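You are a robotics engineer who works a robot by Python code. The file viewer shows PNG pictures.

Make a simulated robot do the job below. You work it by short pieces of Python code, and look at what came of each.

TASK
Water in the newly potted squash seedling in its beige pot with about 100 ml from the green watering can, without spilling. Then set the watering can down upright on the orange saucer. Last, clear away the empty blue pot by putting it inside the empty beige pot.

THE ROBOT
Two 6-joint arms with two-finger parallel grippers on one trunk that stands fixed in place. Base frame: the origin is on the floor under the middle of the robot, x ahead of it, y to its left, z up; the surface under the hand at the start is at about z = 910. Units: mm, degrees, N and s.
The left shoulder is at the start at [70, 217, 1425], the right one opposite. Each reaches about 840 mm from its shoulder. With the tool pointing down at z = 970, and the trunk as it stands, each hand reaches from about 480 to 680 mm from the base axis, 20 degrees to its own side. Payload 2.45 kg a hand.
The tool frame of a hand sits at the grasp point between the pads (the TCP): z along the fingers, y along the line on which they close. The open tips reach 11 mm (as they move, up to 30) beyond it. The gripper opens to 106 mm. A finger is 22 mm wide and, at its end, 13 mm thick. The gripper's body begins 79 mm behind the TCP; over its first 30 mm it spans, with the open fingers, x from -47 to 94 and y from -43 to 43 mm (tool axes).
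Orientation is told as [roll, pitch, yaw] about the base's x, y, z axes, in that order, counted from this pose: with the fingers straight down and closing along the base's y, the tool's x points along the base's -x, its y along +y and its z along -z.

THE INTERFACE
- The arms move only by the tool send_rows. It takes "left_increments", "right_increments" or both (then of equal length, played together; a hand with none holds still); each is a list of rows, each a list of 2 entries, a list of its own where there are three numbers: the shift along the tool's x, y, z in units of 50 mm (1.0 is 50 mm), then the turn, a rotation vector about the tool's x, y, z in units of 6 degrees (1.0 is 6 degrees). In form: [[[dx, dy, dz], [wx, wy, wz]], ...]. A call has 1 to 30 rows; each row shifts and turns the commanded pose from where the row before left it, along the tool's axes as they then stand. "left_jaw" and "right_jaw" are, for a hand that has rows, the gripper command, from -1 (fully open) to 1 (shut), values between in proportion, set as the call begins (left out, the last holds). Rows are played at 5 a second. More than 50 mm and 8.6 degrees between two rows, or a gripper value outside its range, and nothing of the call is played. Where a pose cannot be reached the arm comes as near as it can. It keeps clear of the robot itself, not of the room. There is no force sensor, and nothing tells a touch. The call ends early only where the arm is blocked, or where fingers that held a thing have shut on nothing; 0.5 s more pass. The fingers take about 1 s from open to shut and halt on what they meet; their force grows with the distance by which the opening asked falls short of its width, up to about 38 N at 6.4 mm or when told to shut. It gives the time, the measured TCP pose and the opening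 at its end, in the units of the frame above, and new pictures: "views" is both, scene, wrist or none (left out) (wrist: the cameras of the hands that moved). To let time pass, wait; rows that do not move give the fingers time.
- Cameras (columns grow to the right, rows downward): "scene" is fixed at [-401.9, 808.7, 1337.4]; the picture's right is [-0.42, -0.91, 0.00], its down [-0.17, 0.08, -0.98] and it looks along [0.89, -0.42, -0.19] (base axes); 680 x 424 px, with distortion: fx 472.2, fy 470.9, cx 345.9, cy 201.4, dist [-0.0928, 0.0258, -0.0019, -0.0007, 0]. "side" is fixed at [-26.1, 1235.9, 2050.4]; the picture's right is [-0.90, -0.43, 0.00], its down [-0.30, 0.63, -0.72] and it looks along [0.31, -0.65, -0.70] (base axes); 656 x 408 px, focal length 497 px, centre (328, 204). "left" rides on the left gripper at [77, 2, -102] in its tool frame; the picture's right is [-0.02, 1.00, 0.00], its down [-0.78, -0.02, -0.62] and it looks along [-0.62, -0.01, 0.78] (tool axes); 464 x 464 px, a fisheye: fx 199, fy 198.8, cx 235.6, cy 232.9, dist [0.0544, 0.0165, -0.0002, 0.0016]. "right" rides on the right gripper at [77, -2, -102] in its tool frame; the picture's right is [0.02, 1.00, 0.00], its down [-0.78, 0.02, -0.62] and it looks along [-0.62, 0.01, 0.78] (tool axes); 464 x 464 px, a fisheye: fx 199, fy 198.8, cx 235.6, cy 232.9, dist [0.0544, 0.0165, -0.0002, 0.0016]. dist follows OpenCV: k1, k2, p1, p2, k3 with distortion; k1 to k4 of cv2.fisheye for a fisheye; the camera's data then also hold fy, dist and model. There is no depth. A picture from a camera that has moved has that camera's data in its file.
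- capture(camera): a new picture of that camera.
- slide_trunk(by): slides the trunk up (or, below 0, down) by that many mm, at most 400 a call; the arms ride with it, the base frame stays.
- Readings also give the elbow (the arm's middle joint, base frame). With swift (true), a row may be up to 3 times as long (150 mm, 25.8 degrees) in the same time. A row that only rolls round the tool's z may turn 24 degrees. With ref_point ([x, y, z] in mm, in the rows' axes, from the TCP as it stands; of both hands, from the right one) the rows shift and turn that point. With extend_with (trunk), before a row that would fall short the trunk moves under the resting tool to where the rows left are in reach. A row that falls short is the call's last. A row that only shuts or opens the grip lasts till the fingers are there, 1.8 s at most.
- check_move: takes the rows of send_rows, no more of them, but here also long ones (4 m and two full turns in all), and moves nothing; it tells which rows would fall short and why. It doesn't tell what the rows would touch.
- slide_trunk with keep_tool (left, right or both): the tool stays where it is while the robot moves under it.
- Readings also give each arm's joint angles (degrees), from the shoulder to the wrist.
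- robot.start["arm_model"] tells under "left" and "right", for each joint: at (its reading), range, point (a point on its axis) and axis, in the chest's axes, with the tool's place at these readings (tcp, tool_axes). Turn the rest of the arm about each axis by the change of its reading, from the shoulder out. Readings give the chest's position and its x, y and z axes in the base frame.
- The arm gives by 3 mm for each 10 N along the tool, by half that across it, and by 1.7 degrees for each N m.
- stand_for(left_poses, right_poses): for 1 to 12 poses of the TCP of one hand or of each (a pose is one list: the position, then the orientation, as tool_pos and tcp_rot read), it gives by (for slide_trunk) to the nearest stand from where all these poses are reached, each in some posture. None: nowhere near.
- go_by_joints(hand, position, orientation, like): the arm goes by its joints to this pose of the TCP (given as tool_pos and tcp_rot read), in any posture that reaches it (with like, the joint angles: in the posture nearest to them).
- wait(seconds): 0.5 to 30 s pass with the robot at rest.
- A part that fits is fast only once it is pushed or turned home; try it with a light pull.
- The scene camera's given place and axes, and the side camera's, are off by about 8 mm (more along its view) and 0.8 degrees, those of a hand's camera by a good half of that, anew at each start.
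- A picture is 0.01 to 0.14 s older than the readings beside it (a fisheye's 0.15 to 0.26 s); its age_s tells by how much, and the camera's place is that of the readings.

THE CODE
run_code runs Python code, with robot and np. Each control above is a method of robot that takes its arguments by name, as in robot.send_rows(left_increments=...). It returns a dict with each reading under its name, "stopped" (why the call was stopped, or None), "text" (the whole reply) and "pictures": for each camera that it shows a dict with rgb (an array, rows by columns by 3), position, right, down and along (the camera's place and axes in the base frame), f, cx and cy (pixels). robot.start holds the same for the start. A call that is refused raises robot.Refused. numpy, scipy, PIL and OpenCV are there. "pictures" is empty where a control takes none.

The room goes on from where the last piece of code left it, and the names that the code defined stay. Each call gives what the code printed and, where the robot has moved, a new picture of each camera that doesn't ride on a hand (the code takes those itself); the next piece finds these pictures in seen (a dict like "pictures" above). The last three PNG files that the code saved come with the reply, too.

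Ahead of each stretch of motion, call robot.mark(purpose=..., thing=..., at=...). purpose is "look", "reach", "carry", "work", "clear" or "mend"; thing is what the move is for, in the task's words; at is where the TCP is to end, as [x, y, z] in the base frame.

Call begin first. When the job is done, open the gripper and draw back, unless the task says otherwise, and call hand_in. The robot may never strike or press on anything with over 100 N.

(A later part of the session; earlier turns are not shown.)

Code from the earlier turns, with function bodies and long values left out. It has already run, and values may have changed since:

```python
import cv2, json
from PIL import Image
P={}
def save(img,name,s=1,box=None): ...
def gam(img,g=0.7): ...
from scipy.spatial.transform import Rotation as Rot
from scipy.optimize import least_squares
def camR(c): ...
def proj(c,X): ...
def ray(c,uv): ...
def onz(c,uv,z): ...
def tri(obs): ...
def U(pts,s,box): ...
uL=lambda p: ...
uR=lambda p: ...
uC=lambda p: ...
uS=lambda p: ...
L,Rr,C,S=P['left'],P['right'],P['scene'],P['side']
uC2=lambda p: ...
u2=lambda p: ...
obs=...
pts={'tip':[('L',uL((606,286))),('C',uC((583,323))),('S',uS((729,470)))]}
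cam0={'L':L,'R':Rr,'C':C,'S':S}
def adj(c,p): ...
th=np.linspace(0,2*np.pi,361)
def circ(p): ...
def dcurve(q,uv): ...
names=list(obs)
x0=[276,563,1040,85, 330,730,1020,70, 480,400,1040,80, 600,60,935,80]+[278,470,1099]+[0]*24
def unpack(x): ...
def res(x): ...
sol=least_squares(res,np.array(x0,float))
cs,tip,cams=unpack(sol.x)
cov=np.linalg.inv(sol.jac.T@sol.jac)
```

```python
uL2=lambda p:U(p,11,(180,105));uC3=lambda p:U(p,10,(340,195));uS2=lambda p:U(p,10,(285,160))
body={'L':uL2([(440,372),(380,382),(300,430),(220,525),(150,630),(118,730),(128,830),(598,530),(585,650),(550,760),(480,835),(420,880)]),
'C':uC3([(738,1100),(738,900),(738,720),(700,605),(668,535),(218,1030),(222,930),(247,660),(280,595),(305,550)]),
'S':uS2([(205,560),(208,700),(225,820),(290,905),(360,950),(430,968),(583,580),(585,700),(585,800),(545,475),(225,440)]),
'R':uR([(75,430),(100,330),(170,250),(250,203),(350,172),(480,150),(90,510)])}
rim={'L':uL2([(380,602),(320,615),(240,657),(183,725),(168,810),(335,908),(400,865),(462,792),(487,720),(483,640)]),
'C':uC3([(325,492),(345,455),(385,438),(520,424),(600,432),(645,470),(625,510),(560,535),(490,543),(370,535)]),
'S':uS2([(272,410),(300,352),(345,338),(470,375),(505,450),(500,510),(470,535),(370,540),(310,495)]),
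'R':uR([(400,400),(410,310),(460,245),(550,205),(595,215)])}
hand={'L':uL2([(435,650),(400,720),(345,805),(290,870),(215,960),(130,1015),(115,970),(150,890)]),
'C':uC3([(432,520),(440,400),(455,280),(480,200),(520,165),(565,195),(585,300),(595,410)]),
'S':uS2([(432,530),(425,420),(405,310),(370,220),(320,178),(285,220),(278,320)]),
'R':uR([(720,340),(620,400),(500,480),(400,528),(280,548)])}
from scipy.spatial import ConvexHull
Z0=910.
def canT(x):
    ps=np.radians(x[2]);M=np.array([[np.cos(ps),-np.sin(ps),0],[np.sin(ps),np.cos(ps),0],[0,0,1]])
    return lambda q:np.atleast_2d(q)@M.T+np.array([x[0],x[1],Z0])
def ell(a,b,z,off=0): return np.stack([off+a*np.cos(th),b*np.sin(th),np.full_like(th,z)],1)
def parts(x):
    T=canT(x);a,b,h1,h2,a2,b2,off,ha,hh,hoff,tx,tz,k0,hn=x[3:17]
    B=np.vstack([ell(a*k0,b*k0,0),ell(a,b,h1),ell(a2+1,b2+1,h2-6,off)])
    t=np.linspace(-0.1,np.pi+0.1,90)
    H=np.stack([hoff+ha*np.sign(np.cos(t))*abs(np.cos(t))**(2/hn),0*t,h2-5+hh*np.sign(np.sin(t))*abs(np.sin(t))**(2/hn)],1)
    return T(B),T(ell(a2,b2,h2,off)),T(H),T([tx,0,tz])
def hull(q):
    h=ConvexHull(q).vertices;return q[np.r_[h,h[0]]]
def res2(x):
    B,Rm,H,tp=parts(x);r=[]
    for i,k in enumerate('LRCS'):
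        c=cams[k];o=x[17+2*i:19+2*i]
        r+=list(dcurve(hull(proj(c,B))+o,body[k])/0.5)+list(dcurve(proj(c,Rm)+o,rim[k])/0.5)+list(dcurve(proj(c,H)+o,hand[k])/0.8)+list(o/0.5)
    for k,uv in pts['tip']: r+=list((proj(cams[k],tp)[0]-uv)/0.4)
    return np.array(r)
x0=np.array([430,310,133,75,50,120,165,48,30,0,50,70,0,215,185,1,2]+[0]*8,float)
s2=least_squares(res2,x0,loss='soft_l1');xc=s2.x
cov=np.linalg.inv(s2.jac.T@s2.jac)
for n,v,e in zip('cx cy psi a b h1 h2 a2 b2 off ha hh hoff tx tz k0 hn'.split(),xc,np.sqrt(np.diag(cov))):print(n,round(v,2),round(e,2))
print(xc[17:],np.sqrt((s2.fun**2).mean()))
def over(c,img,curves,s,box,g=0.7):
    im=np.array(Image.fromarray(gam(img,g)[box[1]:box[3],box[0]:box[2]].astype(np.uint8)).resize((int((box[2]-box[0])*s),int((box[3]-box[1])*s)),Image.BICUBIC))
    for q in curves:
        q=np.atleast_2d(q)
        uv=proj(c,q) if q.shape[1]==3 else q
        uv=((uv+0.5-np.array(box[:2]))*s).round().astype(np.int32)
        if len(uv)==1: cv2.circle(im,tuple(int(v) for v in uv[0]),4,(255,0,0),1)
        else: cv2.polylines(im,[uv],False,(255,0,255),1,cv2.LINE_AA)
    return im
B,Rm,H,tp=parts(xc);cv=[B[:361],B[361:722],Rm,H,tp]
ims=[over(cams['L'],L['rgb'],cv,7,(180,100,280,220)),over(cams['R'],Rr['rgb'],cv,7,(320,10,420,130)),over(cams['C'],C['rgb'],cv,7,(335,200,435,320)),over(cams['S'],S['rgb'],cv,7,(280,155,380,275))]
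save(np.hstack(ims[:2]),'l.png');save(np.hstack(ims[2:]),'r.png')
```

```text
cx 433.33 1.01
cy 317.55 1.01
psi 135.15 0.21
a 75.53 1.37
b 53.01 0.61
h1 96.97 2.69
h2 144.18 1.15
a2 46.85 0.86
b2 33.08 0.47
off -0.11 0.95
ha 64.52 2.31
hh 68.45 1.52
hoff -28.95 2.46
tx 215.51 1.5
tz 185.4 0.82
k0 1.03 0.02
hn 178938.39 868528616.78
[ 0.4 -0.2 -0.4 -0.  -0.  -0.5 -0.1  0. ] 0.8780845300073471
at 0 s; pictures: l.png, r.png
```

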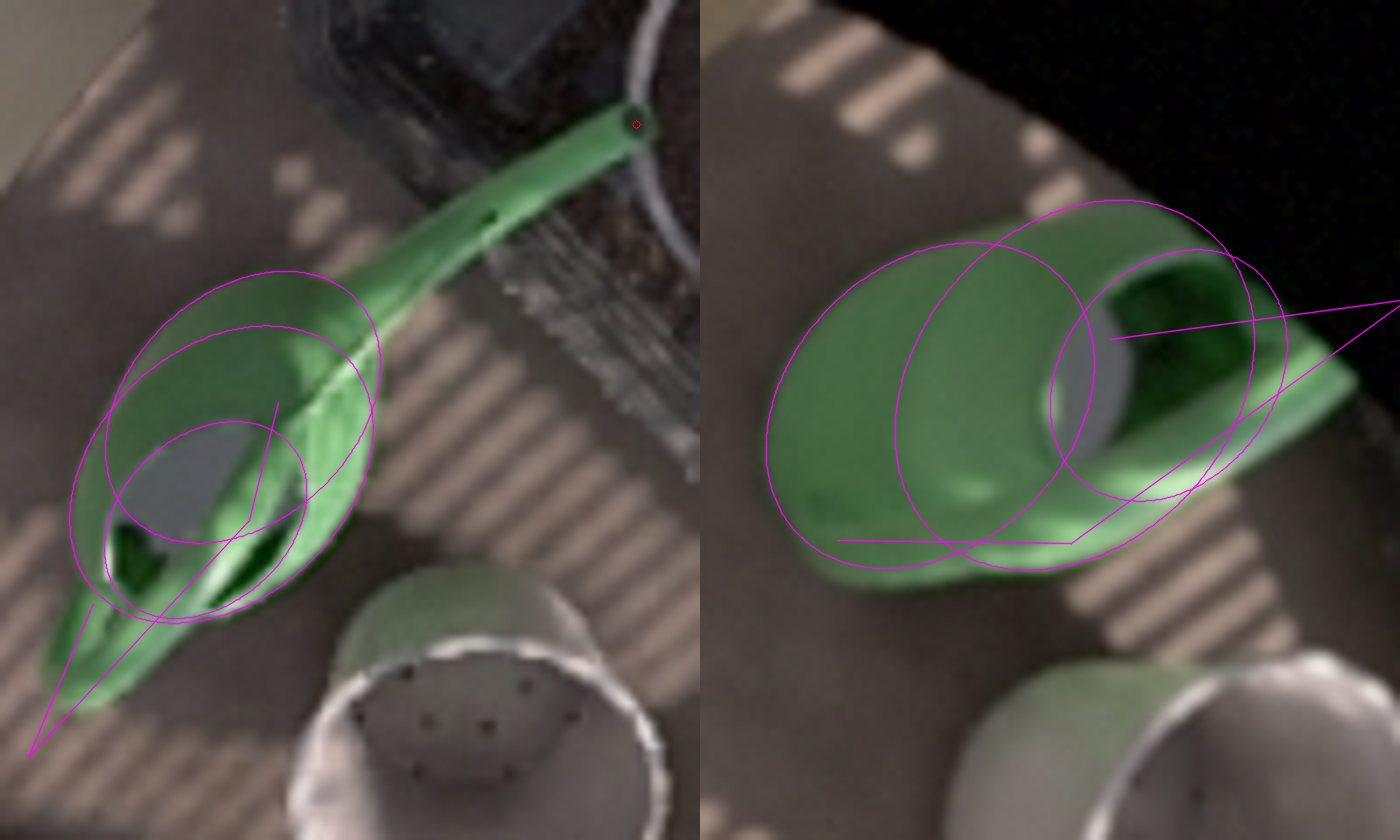

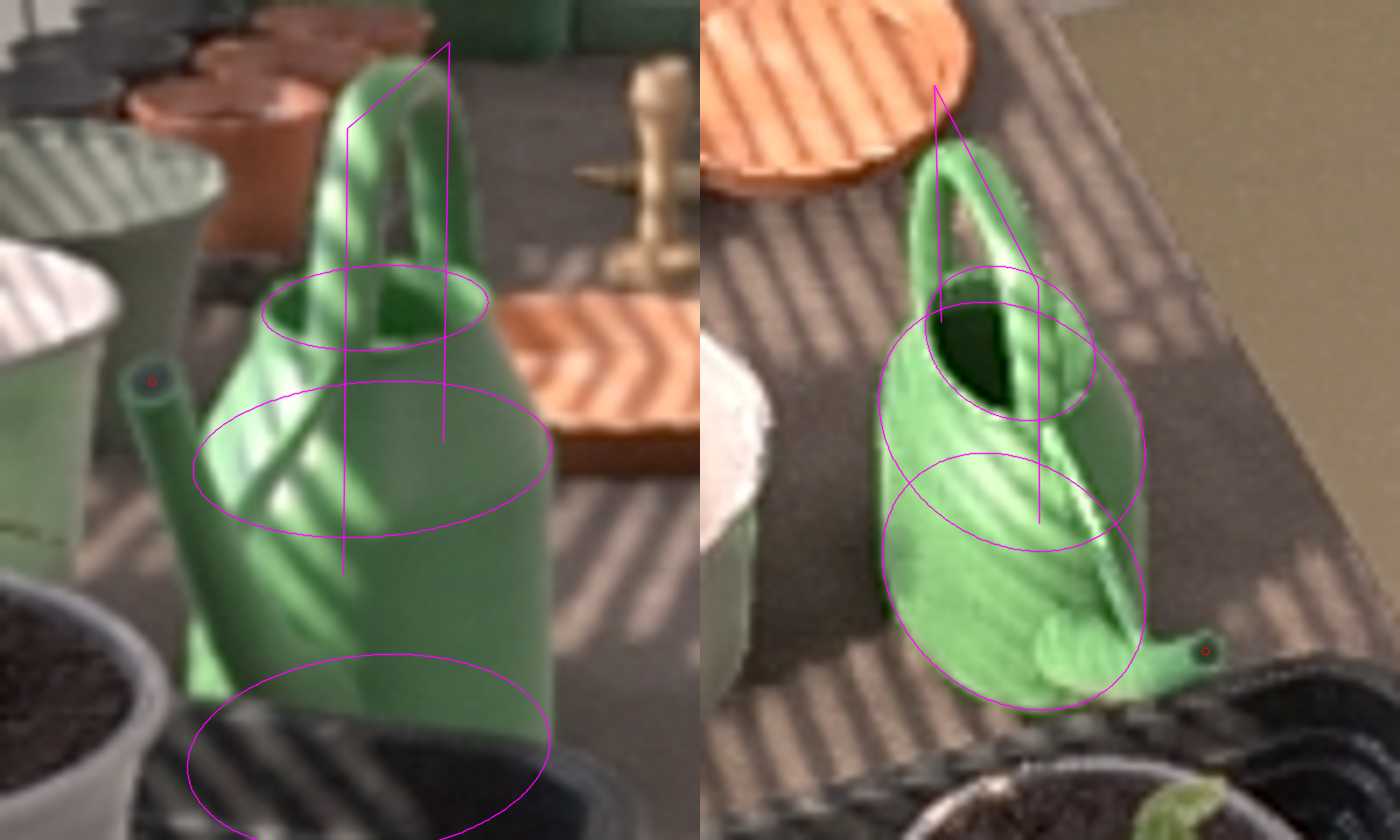

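```python
from scipy.interpolate import CubicSpline
ang=np.radians([35,60,85,110,135,160,185,205])
def parts(x):
    T=canT(x);a,b,h1,h2,a2,b2,off,tx,tz,k0=x[3:13]
    B=np.vstack([ell(a*k0,b*k0,0),ell(a,b,h1),ell(a2+1,b2+1,h2-3,off)])
    t=np.linspace(ang[0]-0.1,ang[-1],90);rr=CubicSpline(ang,x[21:29])(t)
    H=np.stack([-20+rr*np.cos(t),0*t,100+rr*np.sin(t)],1)
    return T(B),T(ell(a2,b2,h2,off)),T(H),T([tx,0,tz]),H
def res2(x):
    B,Rm,H,tp,_=parts(x);r=[]
    for i,k in enumerate('LRCS'):
        c=cams[k];o=x[13+2*i:15+2*i]
        r+=list(dcurve(hull(proj(c,B))+o,body[k])/0.5)+list(dcurve(proj(c,Rm)+o,rim[k])/0.5)+list(dcurve(proj(c,H)+o,hand[k])/0.6)+list(o/0.5)
    for k,uv in pts['tip']: r+=list((proj(cams[k],tp)[0]-uv)/0.4)
    r+=list(np.diff(x[21:29],2)/12)+[(x[28]-65)/10]
    return np.array(r)
x0=np.array([433,317,135,75,53,97,144,47,33,0,215,185,1]+[0]*8+[80,95,105,110,110,100,85,65],float)
s2=least_squares(res2,x0,loss='soft_l1');xc=s2.x
cov=np.linalg.inv(s2.jac.T@s2.jac)
for n,v,e in zip('cx cy psi a b h1 h2 a2 b2 off tx tz k0'.split(),xc,np.sqrt(np.diag(cov))):print(n,round(v,2),round(e,2))
print(xc[13:],np.sqrt((s2.fun**2).mean()))
B,Rm,H,tp,Hl=parts(xc);cv=[B[:361],B[361:722],Rm,H,tp];print(Hl[::5])
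ims=[over(cams['L'],L['rgb'],cv,7,(180,100,280,220)),over(cams['R'],Rr['rgb'],cv,7,(320,10,420,130)),over(cams['C'],C['rgb'],cv,7,(335,200,435,320)),over(cams['S'],S['rgb'],cv,7,(280,155,380,275))]
save(np.hstack(ims[:2]),'l.png');save(np.hstack(ims[2:]),'r.png')
def planeview(c,img,T,xr=(-160,240),zr=(-20,250),s=2):
    xs=np.arange(xr[0],xr[1],1/s);zs=np.arange(zr[1],zr[0],-1/s);X,Z=np.meshgrid(xs,zs)
    uv=proj(c,T(np.stack([X.ravel(),0*X.ravel(),Z.ravel()],1))).astype(np.float32)
    im=cv2.remap(gam(img).astype(np.uint8),uv[:,0].reshape(X.shape),uv[:,1].reshape(X.shape),cv2.INTER_CUBIC)
    for x in range(-150,xr[1],50): im[:,int((x-xr[0])*s)]=(255,255,0) if x==0 else (120,120,255)
    for z in range(0,zr[1],50): im[int((zr[1]-z)*s),:]=(255,255,0) if z==0 else (120,120,255)
    return im
ims=[planeview(cams[k],cam0[k]['rgb'],canT(xc)) for k in 'LRCS']
save(np.vstack([np.hstack(ims[:2]),np.hstack(ims[2:])]),'s.png')
```

```text
cx 433.77 0.98
cy 317.71 0.98
psi 135.28 0.2
a 75.84 1.38
b 53.14 0.62
h1 95.81 2.88
h2 144.39 1.05
a2 47.02 0.87
b2 33.05 0.5
off -0.04 0.94
tx 215.73 1.47
tz 185.41 0.82
k0 1.03 0.02
[  0.3  -0.3  -0.3  -0.    0.1  -0.3   0.    0.1  74.2 101.6 111.5 104.7  99.9  85.3  78.5  68.6] 0.863604856440903
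[[  37.8    0.   132.4]
 [  41.8    0.   150.3]
 [  39.8    0.   168.9]
 [  32.     0.   186.2]
 [  18.9    0.   200.1]
 [   1.9    0.   208.9]
 [ -17.1    0.   211.1]
 [ -35.8    0.   207.3]
 [ -52.9    0.   199.9]
 [ -68.7    0.   191.1]
 [ -82.8    0.   180.3]
 [ -93.1    0.   166.1]
 [ -98.4    0.   149.5]
 [-100.     0.   133. ]
 [-100.5    0.   117.9]
 [-100.1    0.   103.7]
 [ -97.3    0.    90.2]
 [ -90.8    0.    78.2]]
at 0 s; pictures: l.png, r.png, s.png
```

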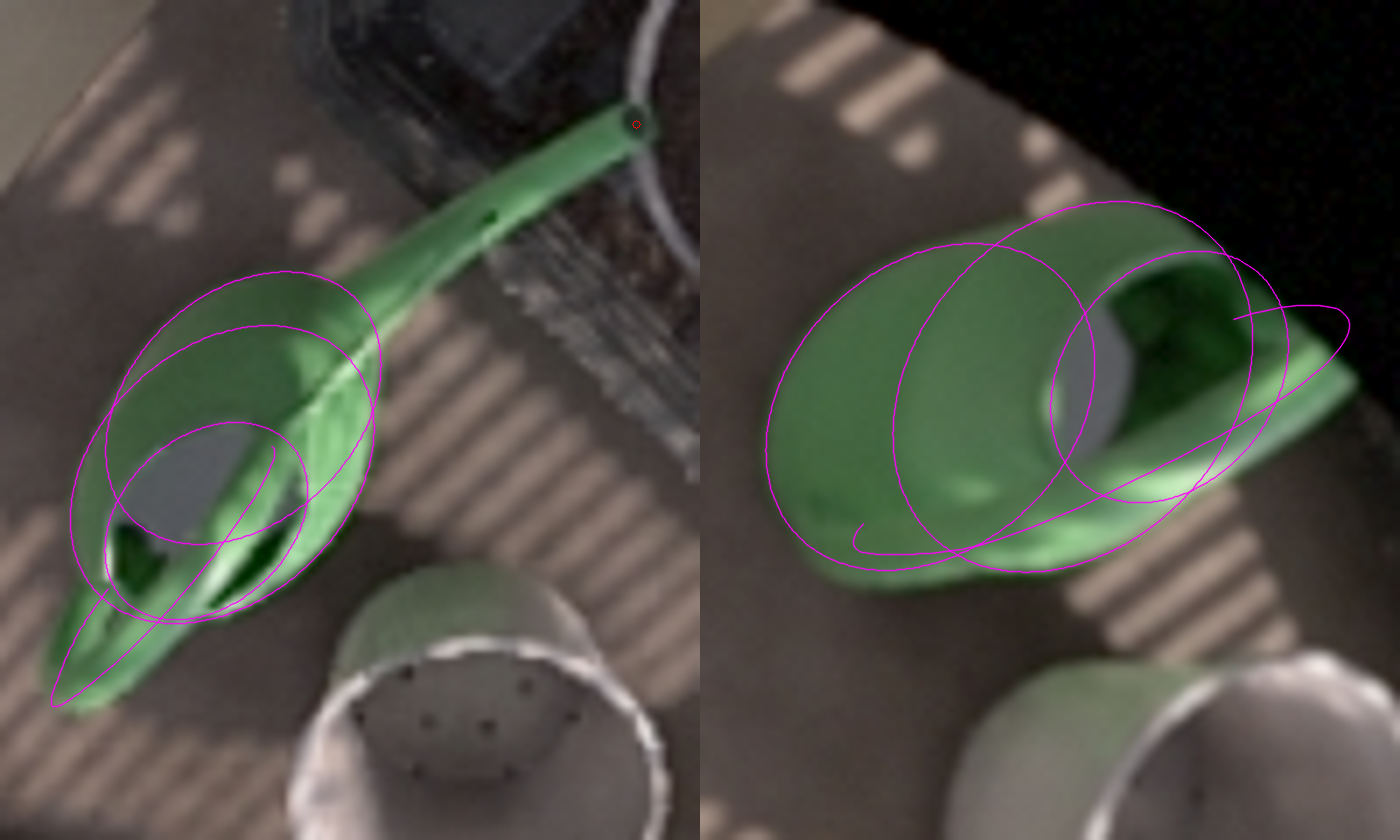

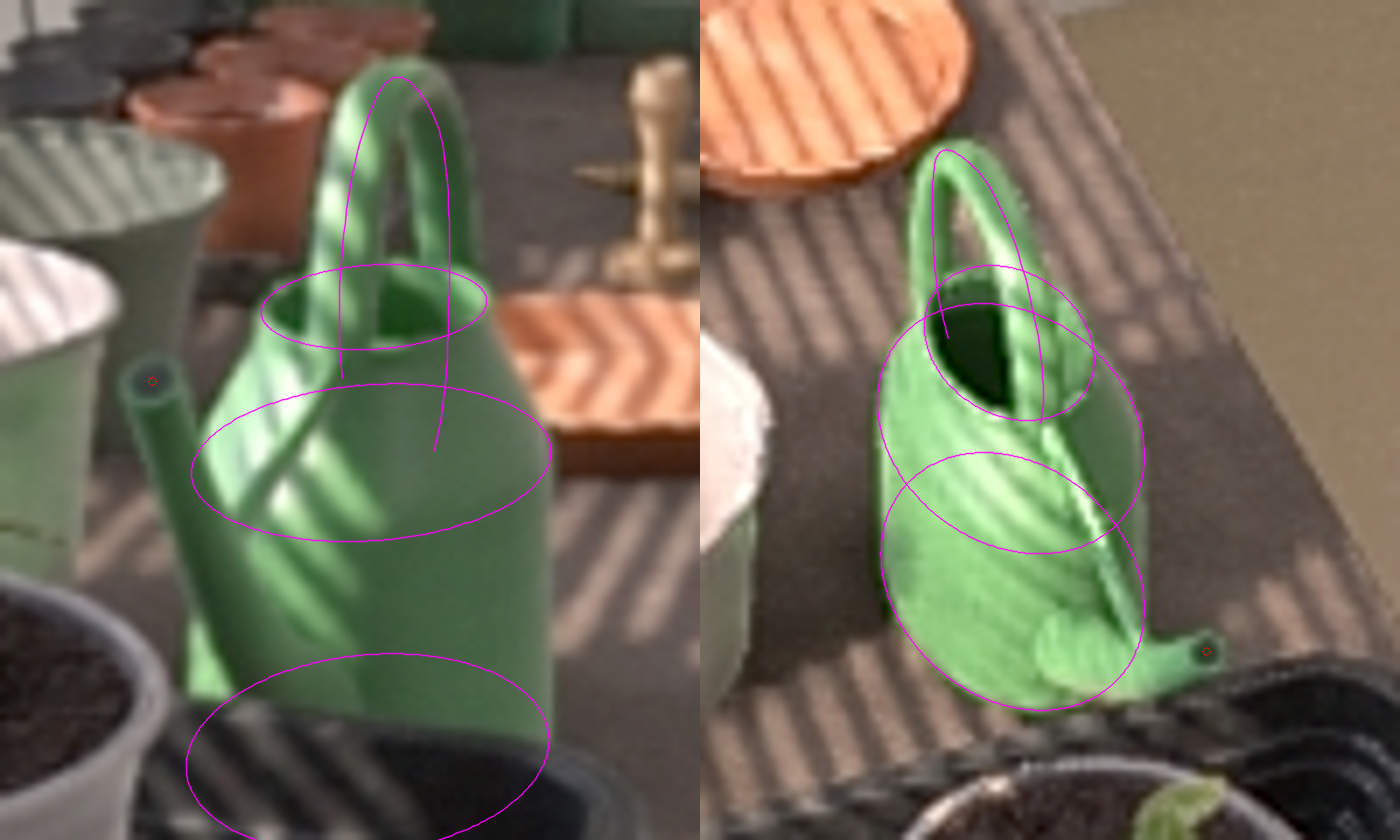

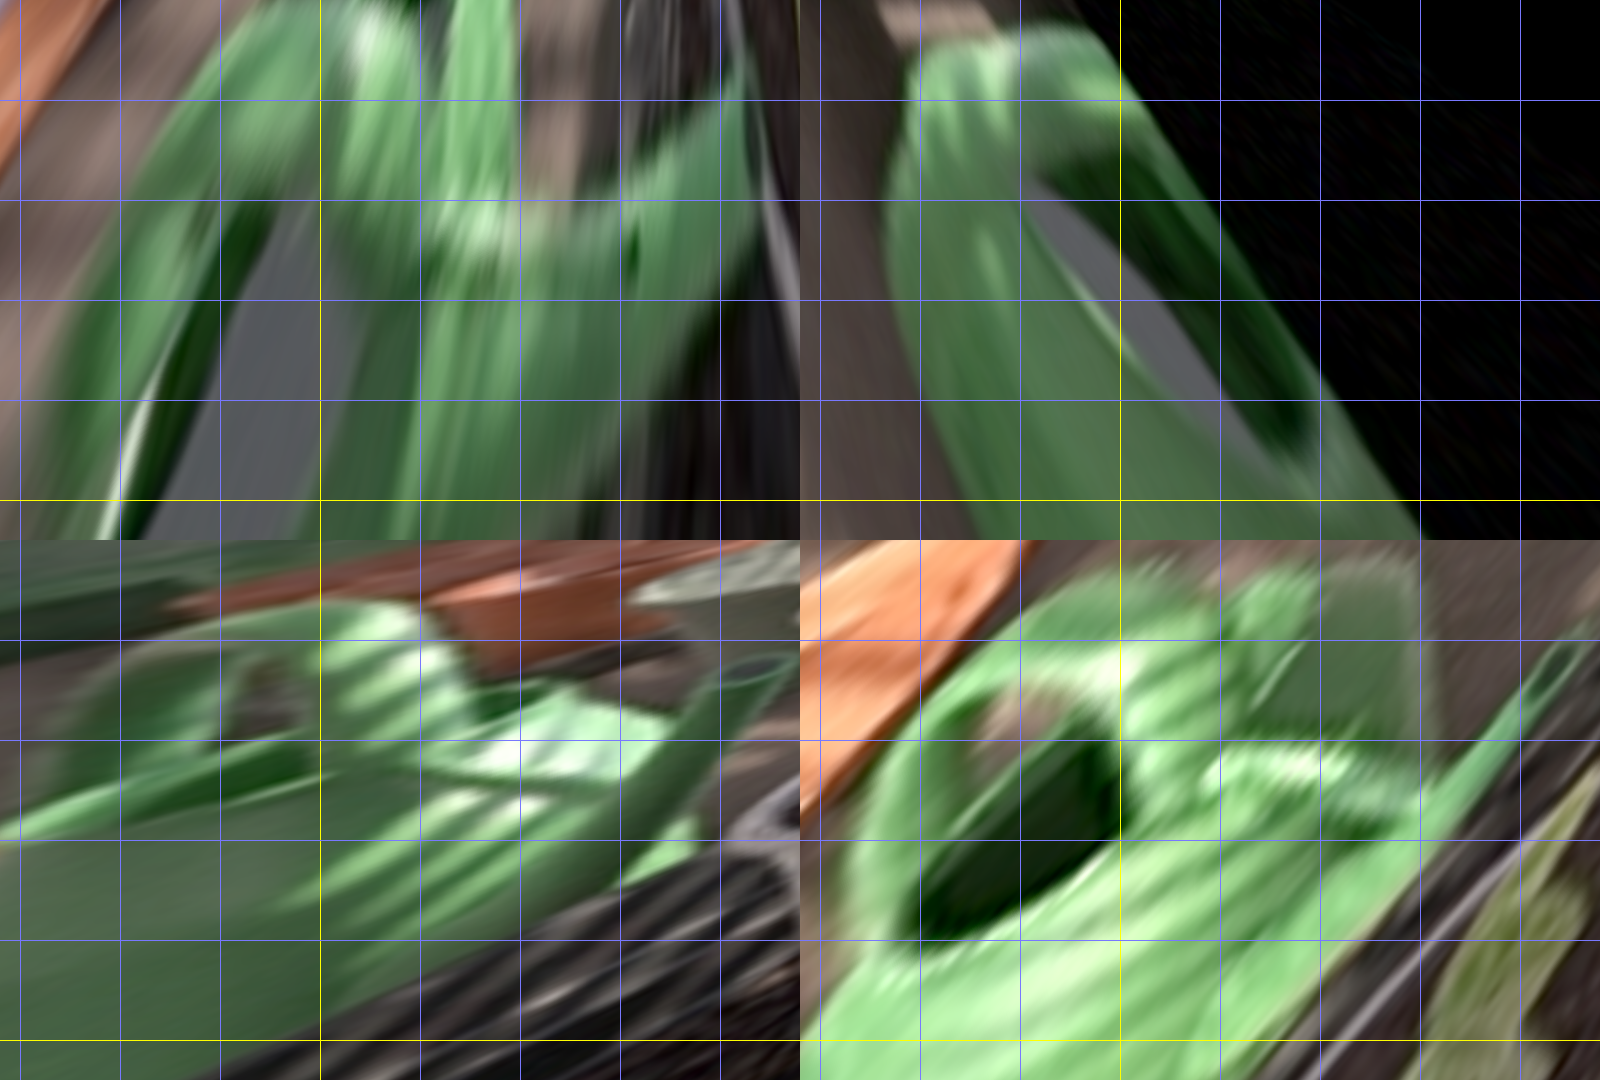

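```python
wl={'L':uL2([(185,768),(215,772),(240,800),(262,825),(440,775)]),'R':uR([(465,270),(485,310),(497,345),(488,385),(470,420)])}
T=canT(xc)
ps=np.radians(xc[2]);Mc=np.array([[np.cos(ps),-np.sin(ps),0],[np.sin(ps),np.cos(ps),0],[0,0,1]]);Oc=np.array([xc[0],xc[1],Z0])
for i,k in enumerate('LR'):
    for uv in wl[k]:
        uv=uv-xc[13+2*i:15+2*i]
        for h in np.arange(140,0,-0.5):
            q=(onz(cams[k],uv,Z0+h)[0]-Oc)@Mc
            sc=np.interp(h,[0,96,144],[1,1,0.62])
            if (q[0]/(76*sc-2))**2+(q[1]/(53*sc-2))**2>1 and h<130: print(k,h,q);break
save(gam(L['rgb']),'l.png',25,(190,153,230,193));save(gam(Rr['rgb']),'r.png',25,(362,40,402,80))
AM=robot.start['arm_model']
def fk(q,side='left'):
    m=AM[side];R=np.eye(3);t=np.zeros(3);pts_=[]
    for i in range(7):
        p=R@np.array(m['point'][i])+t;pts_.append(p)
        if i==2: continue
        a=R@np.array(m['axis'][i]);a/=np.linalg.norm(a);Q=Rot.from_rotvec(a*np.radians(q[i]-m['at'][i])).as_matrix()
        R=Q@R;t=Q@(t-p)+p
    return R@np.array(m['tcp'])+t,R@np.array(m['tool_axes']).T,np.array(pts_)
CH=np.array(robot.start['chest position']);CA=np.array(robot.start['chest axes']).T
p,R_,pp=fk(robot.start['left_joint angles']);print(CA@p+CH,CA@R_,pp@CA.T+CH)
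R0=np.diag([-1.,1,-1])
def rpy2R(r): return Rot.from_euler('xyz',r,degrees=True).as_matrix()@R0
def R2rpy(R): return Rot.from_matrix(R@R0.T).as_euler('xyz',degrees=True)
idx=[0,1,3,4,5,6]
def ik(p,R,q0,dz=0,side='left'):
    rg=np.array(AM[side]['range'])[idx]
    def f(x):
        q=np.zeros(7);q[idx]=x;a,b,_=fk(q,side)
        return np.r_[CA@a+CH+[0,0,dz]-p,200*Rot.from_matrix(CA@b@R.T).as_rotvec()]
    s=least_squares(f,np.clip(np.array(q0)[idx],rg[:,0]+.01,rg[:,1]-.01),bounds=(rg[:,0],rg[:,1]),max_nfev=60)
    q=np.zeros(7);q[idx]=s.x;return q,np.linalg.norm(s.fun)
# other things
print('green pot',onz(cams['R'],u2([(593,400),(660,342),(729,390),(690,455),(612,455)]),1040),onz(cams['S'],uS([(80,195),(220,98),(343,165),(200,268)]),1040))
print('tamper',tri([(cams['R'],u2((401,426))),(cams['C'],uC((948,98)))]))
print('orange pot',tri([(cams['R'],u2((519,474))),(cams['C'],uC((642,122)))]))
```

```text
L 33.0 [-72.1  11.8  33. ]
L 16.5 [-74.    2.   16.5]
L 23.5 [-73.1  -8.7  23.5]
L 35.5 [-69.9 -17.1  35.5]
L 25.5 [-24.3 -48.3  25.5]
R 22.5 [74.1 -2.5 22.5]
R 27.0 [ 70.7 -15.9  27. ]
R 33.5 [ 64.2 -25.8  33.5]
R 33.5 [ 54.1 -34.9  33.5]
R 31.5 [ 43.1 -41.5  31.5]
[ 308.4  388.7 1458.2] [[-1.  0.  0.]
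 [ 0.  1.  0.]
 [-0.  0. -1.]] [[  70.5  146.8 1424.9]
 [  70.5  215.8 1424.8]
 [  49.7  296.5 1457. ]
 [  26.1  484.7 1548.2]
 [ 119.   470.3 1599.9]
 [ 307.9  388.3 1675.2]
 [ 308.   388.4 1620.2]]
green pot [[ 781.6  171.  1040. ]
 [ 696.3  241.4 1040. ]
 [ 751.6  364.7 1040. ]
 [ 862.7  342.  1040. ]
 [ 867.3  216.8 1040. ]] [[ 861.   382.7 1040. ]
 [ 831.2  236.5 1040. ]
 [ 696.9  265.3 1040. ]
 [ 730.8  411.3 1040. ]]
tamper (array([ 848. ,  -80.9, 1009.3]), [array([-0.1, -0.1]), array([-0.1, -0. ])])
orange pot (array([944. ,  95. , 992.5]), [array([-0., -0.]), array([-0., -0.])])
at 0 s; pictures: l.png, r.png
```

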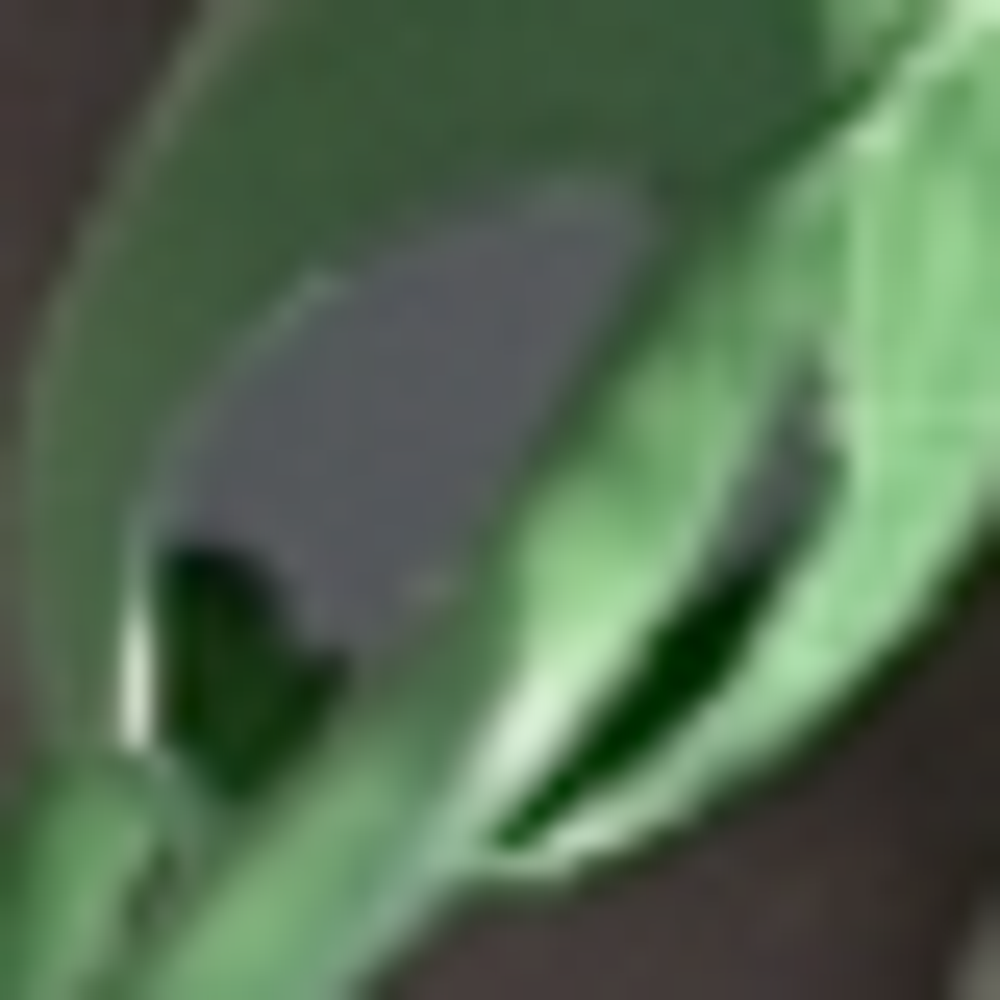

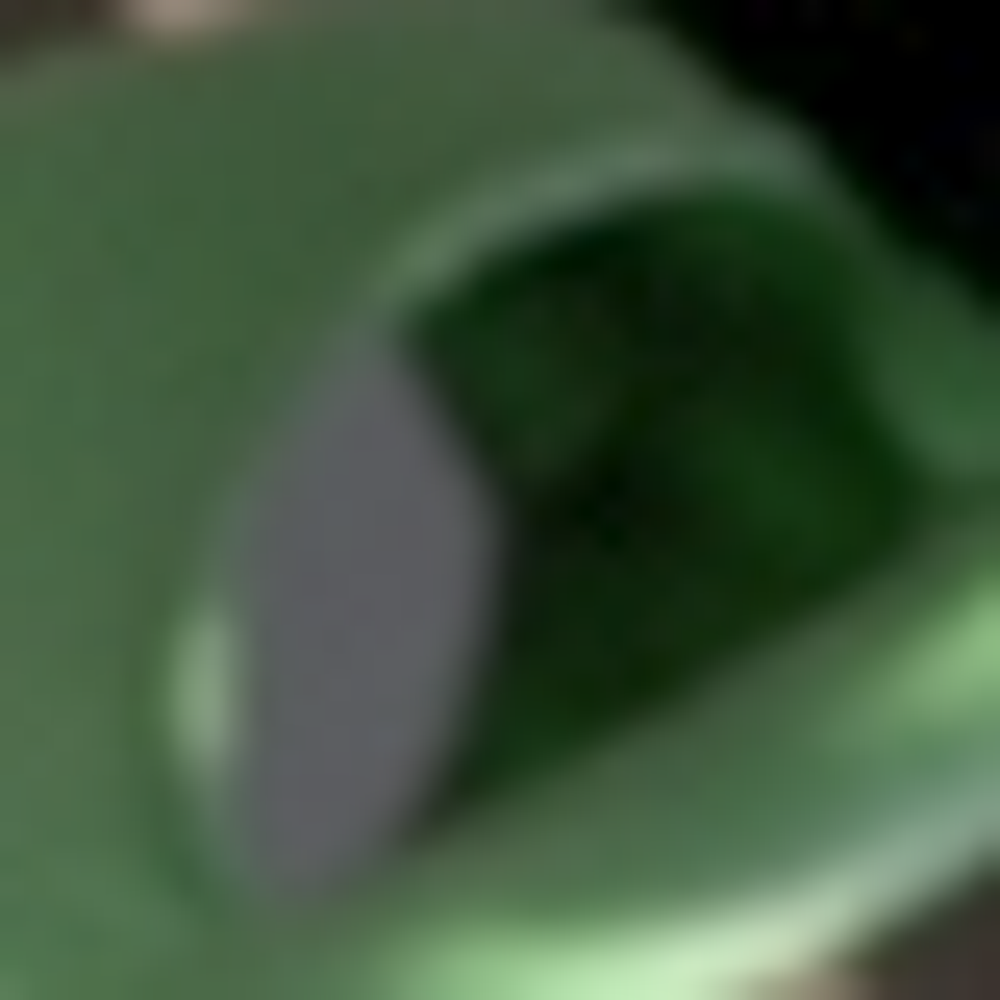

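```python
cL,cR,cC,cS=[cams[k] for k in 'LRCS']
print('cot1 tip',tri([(cL,uL((670,236))),(cC,uC((520,437))),(cS,uS((737,547)))]))
print('cot2 tip',tri([(cL,uL((865,402))),(cC,uC((190,416))),(cS,uS((585,617)))]))
print('cot1',onz(cL,uL([(700,220),(760,235),(700,268),(750,284),(800,275)]),1068))
print('cot2',onz(cL,uL([(835,330),(835,385),(888,375),(870,325)]),1068))
print('leaf',onz(cL,uL([(838,230),(870,187),(932,183),(965,280),(920,325)]),1100))
print('tray',onz(cL,uL([(320,220),(470,400),(650,590),(820,750)]),985),onz(cC,uC([(620,550),(780,568),(930,630),(10,470)]),985),onz(cS,uS([(280,625),(500,550),(780,480)]),985))
gp=least_squares(lambda p:np.r_[dcurve(proj(cR,circ(p)),u2([(593,400),(660,342),(729,390),(612,455)])),dcurve(proj(cS,circ(p)),uS([(80,195),(220,98),(343,165),(200,268)])),dcurve(proj(cC,circ(p)),uC([(268,190),(450,135),(636,178),(500,218)]))],[780,290,1020,100]).x;print(gp)
# pour curve
g=1.5
X,Y,Zg=np.meshgrid(np.arange(-78,78,g)+g/2,np.arange(-54,54,g)+g/2,np.arange(2,144,g)+g/2,indexing='ij')
sc=np.interp(Zg,[0,96,144],[1,1,0.62]);m=(X/(76*sc-2))**2+(Y/(53.1*sc-2))**2<1
VX,VZ=X[m],Zg[m]
def cap(t,lip=(219,182)):
    t=np.radians(t);h=lip[1]*np.cos(t)-lip[0]*np.sin(t)
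    return np.clip((h-(VZ*np.cos(t)-VX*np.sin(t)))/g+.5,0,1).sum()*g**3/1000
for t in range(30,46):print(t,round(cap(t)),round(219-(182-2)/np.tan(np.radians(t)),1))
def canR(psi,tilt): return Rot.from_euler('ZY',[psi,tilt],degrees=True).as_matrix()
def toolInCan(al):
    a=np.radians(al);z=np.array([np.sin(a),0,-np.cos(a)]);x=np.array([np.cos(a),0,np.sin(a)]);return np.stack([x,np.cross(z,x),z],1)
TIP=np.array([215.7,0,185.4])
for al in (10,20):
    Rt=toolInCan(al);G=np.array([-45,0,204.])-10*Rt[:,2];q=robot.start['left_joint angles']
    for nm,psi,t,O in [('pre',135,0,Oc+[0,0,120]),('grasp',135,0,Oc),('pour',122,38,np.array([308,526,1075])-canR(122,38)@TIP),('mid',80,0,[520,200,980]),('s90',90,0,[677,68,915]),('s70',70,0,[677,68,915]),('s45',45,0,[677,68,915]),('s20',20,0,[677,68,915])]:
        M=canR(psi,t);p=O+M@G;q,e=ik(p,M@Rt,q);print(al,nm,p,R2rpy(M@Rt),q,round(e,1))
```

```text
cot1 tip (array([ 262.3,  500.6, 1065.4]), [array([ 0.7, -0.1]), array([0.8, 0.1]), array([-0.7, -0. ])])
cot2 tip (array([ 324.5,  591.6, 1066.6]), [array([1.9, 0.3]), array([1.7, 0.4]), array([-1.1,  0.1])])
cot1 [[ 255.5  509.7 1068. ]
 [ 259.7  534.  1068. ]
 [ 274.3  511.  1068. ]
 [ 279.3  531.6 1068. ]
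 [ 274.2  551.8 1068. ]]
cot2 [[ 295.2  568.8 1068. ]
 [ 317.9  571.7 1068. ]
 [ 311.8  594.3 1068. ]
 [ 291.8  583.5 1068. ]]
leaf [[ 253.6  554.4 1100. ]
 [ 236.5  565.  1100. ]
 [ 232.2  589.  1100. ]
 [ 266.8  607.5 1100. ]
 [ 286.1  591.6 1100. ]]
tray [[261.5 359.4 985. ]
 [346.3 426.2 985. ]
 [441.7 518.7 985. ]
 [532.2 624.5 985. ]] [[333.4 428.3 985. ]
 [291.9 383.7 985. ]
 [222.5 365.4 985. ]
 [517.3 615.1 985. ]] [[528.8 628.7 985. ]
 [428.  511.5 985. ]
 [280.2 372.1 985. ]]
[ 806.   291.5 1008.1  105.3]
30 635 -92.8
31 574 -80.6
32 512 -69.1
33 451 -58.2
34 393 -47.9
35 339 -38.1
36 289 -28.7
37 244 -19.9
38 203 -11.4
39 167 -3.3
40 134 4.5
41 106 11.9
42 82 19.1
43 61 26.0
44 44 32.6
45 30 39.0
10 pre [ 466.8  284.7 1243.8] [ -0.  10. -45.] [-20.6 147.    0.  114.  140.9 -49.4 -29.7] 55.4
10 grasp [ 466.8  284.7 1123.8] [ -0.  10. -45.] [-38.4 147.    0.  112.9 134.2 -32.6 -25.8] 58.5
10 pour [ 408.3  365.5 1259. ] [ -0. -28. -58.] [  6.2  90.    0.  108.4 110.8 -83.1 -41.3] 41.6
10 mid [ 511.9  154.  1193.8] [  -0.   10. -100.] [  26.1  -23.     0.   104.5  -38.1 -115.  -114.2] 49.7
10 s90 [ 677.    21.3 1128.8] [  0.  10. -90.] [ 76.  -20.9   0.   10.9 -14.2 -86.8 -69.5] 21.6
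10 s70 [ 661.    24.1 1128.8] [   0.   10. -110.] [ 75.8 -21.4   0.   10.9 -15.1 -87.4 -88.6] 2.2
10 s45 [ 644.    35.  1128.8] [   0.   10. -135.] [  80.6  -20.7    0.     2.   -12.6  -83.6 -112.8] 20.7
10 s20 [ 633.1   52.  1128.8] [   0.   10. -160.] [  80.7  -18.5    0.     2.    -9.4  -83.9 -140.2] 40.4
20 pre [ 468.   283.5 1243.4] [ -0.  20. -45.] [-21.3 147.    0.  113.2 138.8 -53.5 -28.6] 82.0
20 grasp [ 468.   283.5 1123.4] [ -0.  20. -45.] [-38.4 147.    0.  112.2 132.4 -37.3 -24.4] 85.1
20 pour [ 409.2  364.1 1259.7] [  0. -18. -58.] [  8.   90.    0.  113.7 103.7 -86.9 -34.2] 21.9
20 mid [ 511.6  152.3 1193.4] [  -0.   20. -100.] [  28.7  -23.     0.    99.9  -44.4 -115.  -115.9] 46.0
20 s90 [ 677.    19.6 1128.4] [  0.  20. -90.] [ 75.8 -23.    0.    9.9 -22.3 -87.8 -67.5] 33.1
20 s70 [ 660.4   22.5 1128.4] [   0.   20. -110.] [ 78.4 -23.    0.    4.6 -21.8 -84.3 -85.3] 14.4
20 s45 [ 642.8   33.8 1128.4] [   0.   20. -135.] [  79.5  -23.     0.     2.   -21.5  -81.7 -108.5] 30.9
20 s20 [ 631.5   51.4 1128.4] [   0.   20. -160.] [  79.7  -21.3    0.     2.   -18.   -80.3 -134.9] 60.0
at 0 s; pictures: none, as the robot has not moved
```

```python
def rv(a,d):
    a=np.asarray(a,float);a=a/np.linalg.norm(a);t=np.radians(d);K=np.array([[0,-a[2],a[1]],[a[2],0,-a[0]],[-a[1],a[0],0]])
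    return np.eye(3)+np.sin(t)*K+(1-np.cos(t))*K@K
def wrap(a): return (a+180)%360-180
def angabout(a,u,v):
    u=u-a*(a@u);v=v-a*(a@v);return np.degrees(np.arctan2(a@np.cross(u,v),u@v))
def rotv(a,d,v):
    t=np.radians(d)[:,None];v=np.broadcast_to(v,(len(t),3))
    return v*np.cos(t)+np.cross(a,v)*np.sin(t)+np.outer(v@a,a)*(1-np.cos(t))
OFF={s:np.array(robot.start[s+'_tool_pos'])-(CA@fk(robot.start[s+'_joint angles'],s)[0]+CH) for s in('left','right')}
def ikall(p,R,dz=0,side='left'):
    m=AM[side];Pn=np.array(m['point']);A=np.array(m['axis']);A=A/np.maximum(np.linalg.norm(A,axis=1),1e-9)[:,None];at=np.array(m['at']);rg=np.array(m['range'])
    Rt0=np.array(m['tool_axes']).T;wt=Rt0.T@(Pn[5]-m['tcp'])
    R=CA.T@R;w=CA.T@(p-OFF[side]-CH-[0,0,dz])+R@wt
    q4=np.linspace(-12,150,325);v=rotv(A[3],q4-at[3],Pn[5]-Pn[3])+Pn[3]-Pn[1]
    par=np.outer(v@A[1],A[1]);a=(v-par)@A[0];b=np.cross(A[1],v)@A[0];c=(w-Pn[1]-par)@A[0]
    with np.errstate(invalid='ignore'): d=np.arccos(c/np.hypot(a,b))
    out=[]
    for sg in(1,-1):
        d2=np.degrees(np.arctan2(b,a)+sg*d);u=rotv(A[1],d2,v)+Pn[1]-Pn[0]
        e=np.linalg.norm(u,axis=1)-np.linalg.norm(w-Pn[0])
        for i in np.where(e[:-1]*e[1:]<0)[0]:
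            f=e[i]/(e[i]-e[i+1]);Q4=q4[i]+f*(q4[i+1]-q4[i]);D2=d2[i]+f*wrap(d2[i+1]-d2[i]);uu=u[i]+f*(u[i+1]-u[i])
            D1=angabout(A[0],uu,w-Pn[0]);R3=rv(A[0],D1)@rv(A[1],D2)@rv(A[3],Q4-at[3])
            W=R3.T@R@Rt0.T;z=W@A[6]
            s7=1 if side=='left' else 1
            aa=(A[6]-A[5]*(A[5]@A[6]))@A[4];bb=np.cross(A[5],A[6])@A[4]
            for s_ in(1,-1):
                D6=np.degrees(np.arctan2(bb,aa)+s_*np.arccos(np.clip(z@A[4]/np.hypot(aa,bb),-1,1)))
                D5=angabout(A[4],rv(A[5],D6)@A[6],z);W7=(rv(A[4],D5)@rv(A[5],D6)).T@W;D7=angabout(A[6],A[5],W7@A[5])
                q=wrap(np.array([at[0]+D1,at[1]+D2,0,Q4,at[4]+D5,at[5]+D6,at[6]+D7]))
                mg=np.minimum(q-rg[:,0],rg[:,1]-q)[idx].min();out.append((mg,q))
    out.sort(key=lambda t:-t[0]);return out
print(ikall(np.array(robot.start['left_tool_pos']),rpy2R(robot.start['left_tcp_rot']))[:2])
def keyposes(al,gx=-45,gz=204,flip=False):
    Rt=toolInCan(al);G=np.array([gx,0,gz])-10*Rt[:,2]
    if flip:Rt=Rt@np.diag([-1,-1,1])
    for nm,psi,t,O in [('pre',135,0,Oc+[0,0,80]),('grasp',135,0,Oc),('pour122',122,38,np.array([308,526,1075])-canR(122,38)@TIP),('pour100',100,38,np.array([312,530,1075])-canR(100,38)@TIP),('mid',100,0,[520,200,970]),('s135',135,0,[677,68,915]),('s110',110,0,[677,68,915]),('s90',90,0,[677,68,915]),('s70',70,0,[677,68,915]),('s45',45,0,[677,68,915])]:
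        M=canR(psi,t);yield nm,O+M@G,M@Rt
for side in('left','right'):
  for dz in(0,-100,-200,-300):
    for al in(-15,0,15,30):
        print(side,dz,al,' '.join('%s:%s'%(nm,(lambda o:'%d'%o[0][0] if o else '--')(ikall(p,R,dz,side))) for nm,p,R in keyposes(al)))
```

```text
[(np.float64(5.088029688760585), array([  32.5,  115.7,    0. ,  114.3,  126.1, -109.9,   23.1])), (np.float64(-36.6988524276492), array([  60.3,   64.3,    0. ,  114.3,  110.2, -151.7,   51.5]))]
left 0 -15 pre:6 grasp:8 pour122:-- pour100:-- mid:-14 s135:9 s110:9 s90:-- s70:-- s45:--
left 0 0 pre:-14 grasp:-12 pour122:-- pour100:-- mid:-17 s135:-- s110:-- s90:-- s70:-- s45:4
left 0 15 pre:-27 grasp:-20 pour122:-- pour100:-- mid:-13 s135:-- s110:-- s90:-- s70:-- s45:-2
left 0 30 pre:-30 grasp:-21 pour122:-- pour100:-- mid:-7 s135:-- s110:-- s90:-- s70:-- s45:-9
left -100 -15 pre:3 grasp:6 pour122:-- pour100:-- mid:-25 s135:8 s110:9 s90:9 s70:-- s45:--
left -100 0 pre:-15 grasp:-14 pour122:-- pour100:-- mid:-28 s135:-- s110:-- s90:-- s70:4 s45:3
left -100 15 pre:-27 grasp:-27 pour122:-- pour100:-- mid:-24 s135:-- s110:-- s90:-- s70:-1 s45:-3
left -100 30 pre:-38 grasp:-32 pour122:24 pour100:-- mid:-17 s135:-- s110:-- s90:-- s70:-- s45:-11
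left -200 -15 pre:-4 grasp:1 pour122:-- pour100:-- mid:-33 s135:9 s110:-- s90:-- s70:-- s45:--
left -200 0 pre:-18 grasp:-16 pour122:-- pour100:-- mid:-37 s135:-- s110:-- s90:-- s70:-- s45:-1
left -200 15 pre:-28 grasp:-28 pour122:23 pour100:13 mid:-33 s135:-- s110:-- s90:-- s70:-- s45:-2
left -200 30 pre:-43 grasp:-39 pour122:6 pour100:14 mid:-26 s135:-- s110:-- s90:-- s70:-- s45:-10
left -300 -15 pre:-12 grasp:-6 pour122:20 pour100:8 mid:-36 s135:-- s110:-- s90:-- s70:-- s45:--
left -300 0 pre:-22 grasp:-19 pour122:5 pour100:1 mid:-40 s135:-- s110:-- s90:-- s70:-- s45:--
left -300 15 pre:-29 grasp:-28 pour122:2 pour100:1 mid:-38 s135:-- s110:-- s90:-- s70:-- s45:-3
left -300 30 pre:-44 grasp:-43 pour122:-5 pour100:-3 mid:-32 s135:-- s110:-- s90:-- s70:-- s45:-6
right 0 -15 pre:-- grasp:-- pour122:-- pour100:-- mid:-21 s135:-- s110:-- s90:-- s70:-- s45:--
right 0 0 pre:-- grasp:-- pour122:-- pour100:-- mid:-21 s135:-- s110:-- s90:-- s70:-- s45:--
right 0 15 pre:-- grasp:-- pour122:-- pour100:-- mid:-18 s135:-- s110:-- s90:-- s70:3 s45:-1
right 0 30 pre:-- grasp:-- pour122:-- pour100:-- mid:-13 s135:-- s110:-- s90:-- s70:7 s45:-1
right -100 -15 pre:-- grasp:-- pour122:-- pour100:-- mid:-20 s135:-- s110:-- s90:-- s70:-- s45:--
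right -100 0 pre:-- grasp:-- pour122:-- pour100:-- mid:-20 s135:-- s110:-- s90:-- s70:-- s45:--
right -100 15 pre:-- grasp:-- pour122:-- pour100:-- mid:-17 s135:-- s110:-- s90:-- s70:3 s45:-2
right -100 30 pre:-- grasp:-- pour122:-- pour100:-- mid:-13 s135:-- s110:-- s90:10 s70:6 s45:-2
right -200 -15 pre:-- grasp:-- pour122:-- pour100:-- mid:-- s135:-- s110:-- s90:-- s70:-- s45:--
right -200 0 pre:-- grasp:-- pour122:-- pour100:-- mid:-14 s135:-- s110:-- s90:-- s70:-- s45:--
right -200 15 pre:-- grasp:-- pour122:-- pour100:-- mid:-13 s135:-- s110:-- s90:-- s70:4 s45:-1
right -200 30 pre:-- grasp:-- pour122:-- pour100:-- mid:-10 s135:-- s110:-- s90:11 s70:6 s45:-1
right -300 -15 pre:-- grasp:-- pour122:-- pour100:-- mid:-- s135:-- s110:-- s90:-- s70:-- s45:--
right -300 0 pre:-- grasp:-- pour122:-- pour100:-- mid:-- s135:-- s110:-- s90:-- s70:-- s45:--
right -300 15 pre:-- grasp:-- pour122:-- pour100:-- mid:-7 s135:-- s110:-- s90:-- s70:-- s45:1
right -300 30 pre:-- grasp:-- pour122:-- pour100:-- mid:-6 s135:-- s110:-- s90:-- s70:4 s45:0
at 0 s; pictures: none, as the robot has not moved
```

```python
def toolInCan2(al,be,flip=False):
    # al: place round the handle (tool x along the handle there); be: lean about the handle toward the robot's side
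    R=toolInCan(al);R=rv(R[:,0],-be)@R
    return R@np.diag([-1,-1,1]) if flip else R
print(canR(135,0)@toolInCan2(0,45)[:,2])
def best(p,R,dz,side='left',br='down'):
    o=[t for t in ikall(p,R,dz,side) if br is None or ((abs(t[1][1])<90)==(br=='down'))]
    return o[0] if o else (-99,None)
def keyposes(al,be,gx=-45,gz=204,flip=False):
    Rt=toolInCan2(al,be,flip);G=np.array([gx,0,gz])-10*Rt[:,2]
    for nm,psi,t,O in [('pre',135,0,Oc-canR(135,0)@Rt[:,2]*70),('grasp',135,0,Oc),('lift',135,0,Oc+[0,0,50]),('p135',135,40,np.array([308,526,1085])-canR(135,40)@TIP),('p122',122,40,np.array([312,528,1075])-canR(122,40)@TIP),('p105',105,40,np.array([315,530,1075])-canR(105,40)@TIP),('mid',105,0,[540,180,960]),('s110',110,0,[677,68,915]),('s90',90,0,[677,68,915]),('s70',70,0,[677,68,915])]:
        M=canR(psi,t);yield nm,O+M@G,M@Rt
for dz in(40,0,-100):
  for al in(0,20):
    for be in(15,30,45,60,75,90):
        print(dz,al,be,' '.join('%s:%d'%(nm,best(p,R,dz)[0]) for nm,p,R in keyposes(al,be)))
```

```text
[ 0.5  0.5 -0.7]
40 0 15 pre:-11 grasp:0 lift:-7 p135:-99 p122:-99 p105:-99 mid:1 s110:1 s90:1 s70:2
40 0 30 pre:0 grasp:17 lift:8 p135:-99 p122:-99 p105:-99 mid:-10 s110:-3 s90:-3 s70:0
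40 0 45 pre:-43 grasp:2 lift:-2 p135:-99 p122:-99 p105:-99 mid:-22 s110:-8 s90:-7 s70:0
40 0 60 pre:-99 grasp:-5 lift:-15 p135:-99 p122:-99 p105:-99 mid:-29 s110:-11 s90:-8 s70:0
40 0 75 pre:-37 grasp:-5 lift:-14 p135:-1 p122:-99 p105:-99 mid:-24 s110:-10 s90:-7 s70:2
40 0 90 pre:-14 grasp:0 lift:-5 p135:7 p122:0 p105:-99 mid:-14 s110:-6 s90:-3 s70:5
40 20 15 pre:-9 grasp:-3 lift:-10 p135:-99 p122:-99 p105:-99 mid:-8 s110:-99 s90:-99 s70:-5
40 20 30 pre:-10 grasp:5 lift:3 p135:-99 p122:-99 p105:-99 mid:-19 s110:-99 s90:-8 s70:-8
40 20 45 pre:-35 grasp:-4 lift:-9 p135:-99 p122:-99 p105:-99 mid:-30 s110:-9 s90:-11 s70:-9
40 20 60 pre:-53 grasp:-9 lift:-18 p135:-99 p122:-99 p105:-99 mid:-35 s110:-11 s90:-12 s70:-6
40 20 75 pre:-35 grasp:-6 lift:-15 p135:0 p122:-99 p105:-99 mid:-27 s110:-10 s90:-9 s70:0
40 20 90 pre:-14 grasp:0 lift:-5 p135:7 p122:0 p105:-99 mid:-14 s110:-6 s90:-3 s70:5
0 0 15 pre:-18 grasp:-6 lift:-14 p135:-99 p122:-99 p105:-99 mid:0 s110:1 s90:0 s70:1
0 0 30 pre:-2 grasp:10 lift:1 p135:-99 p122:-99 p105:-99 mid:-12 s110:-5 s90:-4 s70:0
0 0 45 pre:-99 grasp:-1 lift:-6 p135:-99 p122:-99 p105:-99 mid:-28 s110:-10 s90:-9 s70:-2
0 0 60 pre:-99 grasp:-13 lift:-25 p135:-99 p122:-99 p105:-99 mid:-42 s110:-14 s90:-12 s70:-2
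0 0 75 pre:-99 grasp:-12 lift:-25 p135:-99 p122:-99 p105:-99 mid:-37 s110:-13 s90:-10 s70:0
0 0 90 pre:-25 grasp:-4 lift:-13 p135:2 p122:-5 p105:-99 mid:-22 s110:-9 s90:-6 s70:3
0 20 15 pre:-14 grasp:-9 lift:-15 p135:-99 p122:-99 p105:-99 mid:-9 s110:-99 s90:-4 s70:-6
0 20 30 pre:-13 grasp:3 lift:2 p135:-99 p122:-99 p105:-99 mid:-22 s110:-99 s90:-9 s70:-10
0 20 45 pre:-50 grasp:-8 lift:-13 p135:-99 p122:-99 p105:-99 mid:-37 s110:-10 s90:-14 s70:-11
0 20 60 pre:-99 grasp:-16 lift:-26 p135:-99 p122:-99 p105:-99 mid:-50 s110:-13 s90:-15 s70:-9
0 20 75 pre:-99 grasp:-13 lift:-26 p135:-4 p122:-99 p105:-99 mid:-41 s110:-13 s90:-12 s70:-3
0 20 90 pre:-25 grasp:-4 lift:-13 p135:2 p122:-5 p105:-99 mid:-22 s110:-9 s90:-6 s70:3
-100 0 15 pre:-34 grasp:-23 lift:-30 p135:-99 p122:-99 p105:-99 mid:-13 s110:0 s90:0 s70:1
-100 0 30 pre:-7 grasp:-6 lift:-14 p135:-99 p122:-99 p105:-99 mid:-12 s110:-6 s90:-5 s70:-1
-100 0 45 pre:-99 grasp:-11 lift:-13 p135:-99 p122:-99 p105:-99 mid:-37 s110:-13 s90:-12 s70:-5
-100 0 60 pre:-99 grasp:-44 lift:-99 p135:-99 p122:-99 p105:-99 mid:-99 s110:-19 s90:-18 s70:-7
-100 0 75 pre:-99 grasp:-53 lift:-99 p135:-99 p122:-99 p105:-99 mid:-99 s110:-21 s90:-20 s70:-6
-100 0 90 pre:-99 grasp:-27 lift:-99 p135:-99 p122:-99 p105:-99 mid:-99 s110:-18 s90:-16 s70:-2
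-100 20 15 pre:-24 grasp:-21 lift:-26 p135:-99 p122:-99 p105:-99 mid:-9 s110:-99 s90:-5 s70:-7
-100 20 30 pre:-14 grasp:1 lift:-4 p135:-99 p122:-99 p105:-99 mid:-23 s110:-7 s90:-11 s70:-12
-100 20 45 pre:-99 grasp:-18 lift:-20 p135:-99 p122:-99 p105:-99 mid:-51 s110:-13 s90:-18 s70:-16
-100 20 60 pre:-99 grasp:-41 lift:-99 p135:-99 p122:-99 p105:-99 mid:-99 s110:-19 s90:-23 s70:-16
-100 20 75 pre:-99 grasp:-49 lift:-99 p135:-99 p122:-99 p105:-99 mid:-99 s110:-21 s90:-22 s70:-11
-100 20 90 pre:-99 grasp:-27 lift:-99 p135:-99 p122:-99 p105:-99 mid:-99 s110:-18 s90:-16 s70:-2
at 0 s; pictures: none, as the robot has not moved
```

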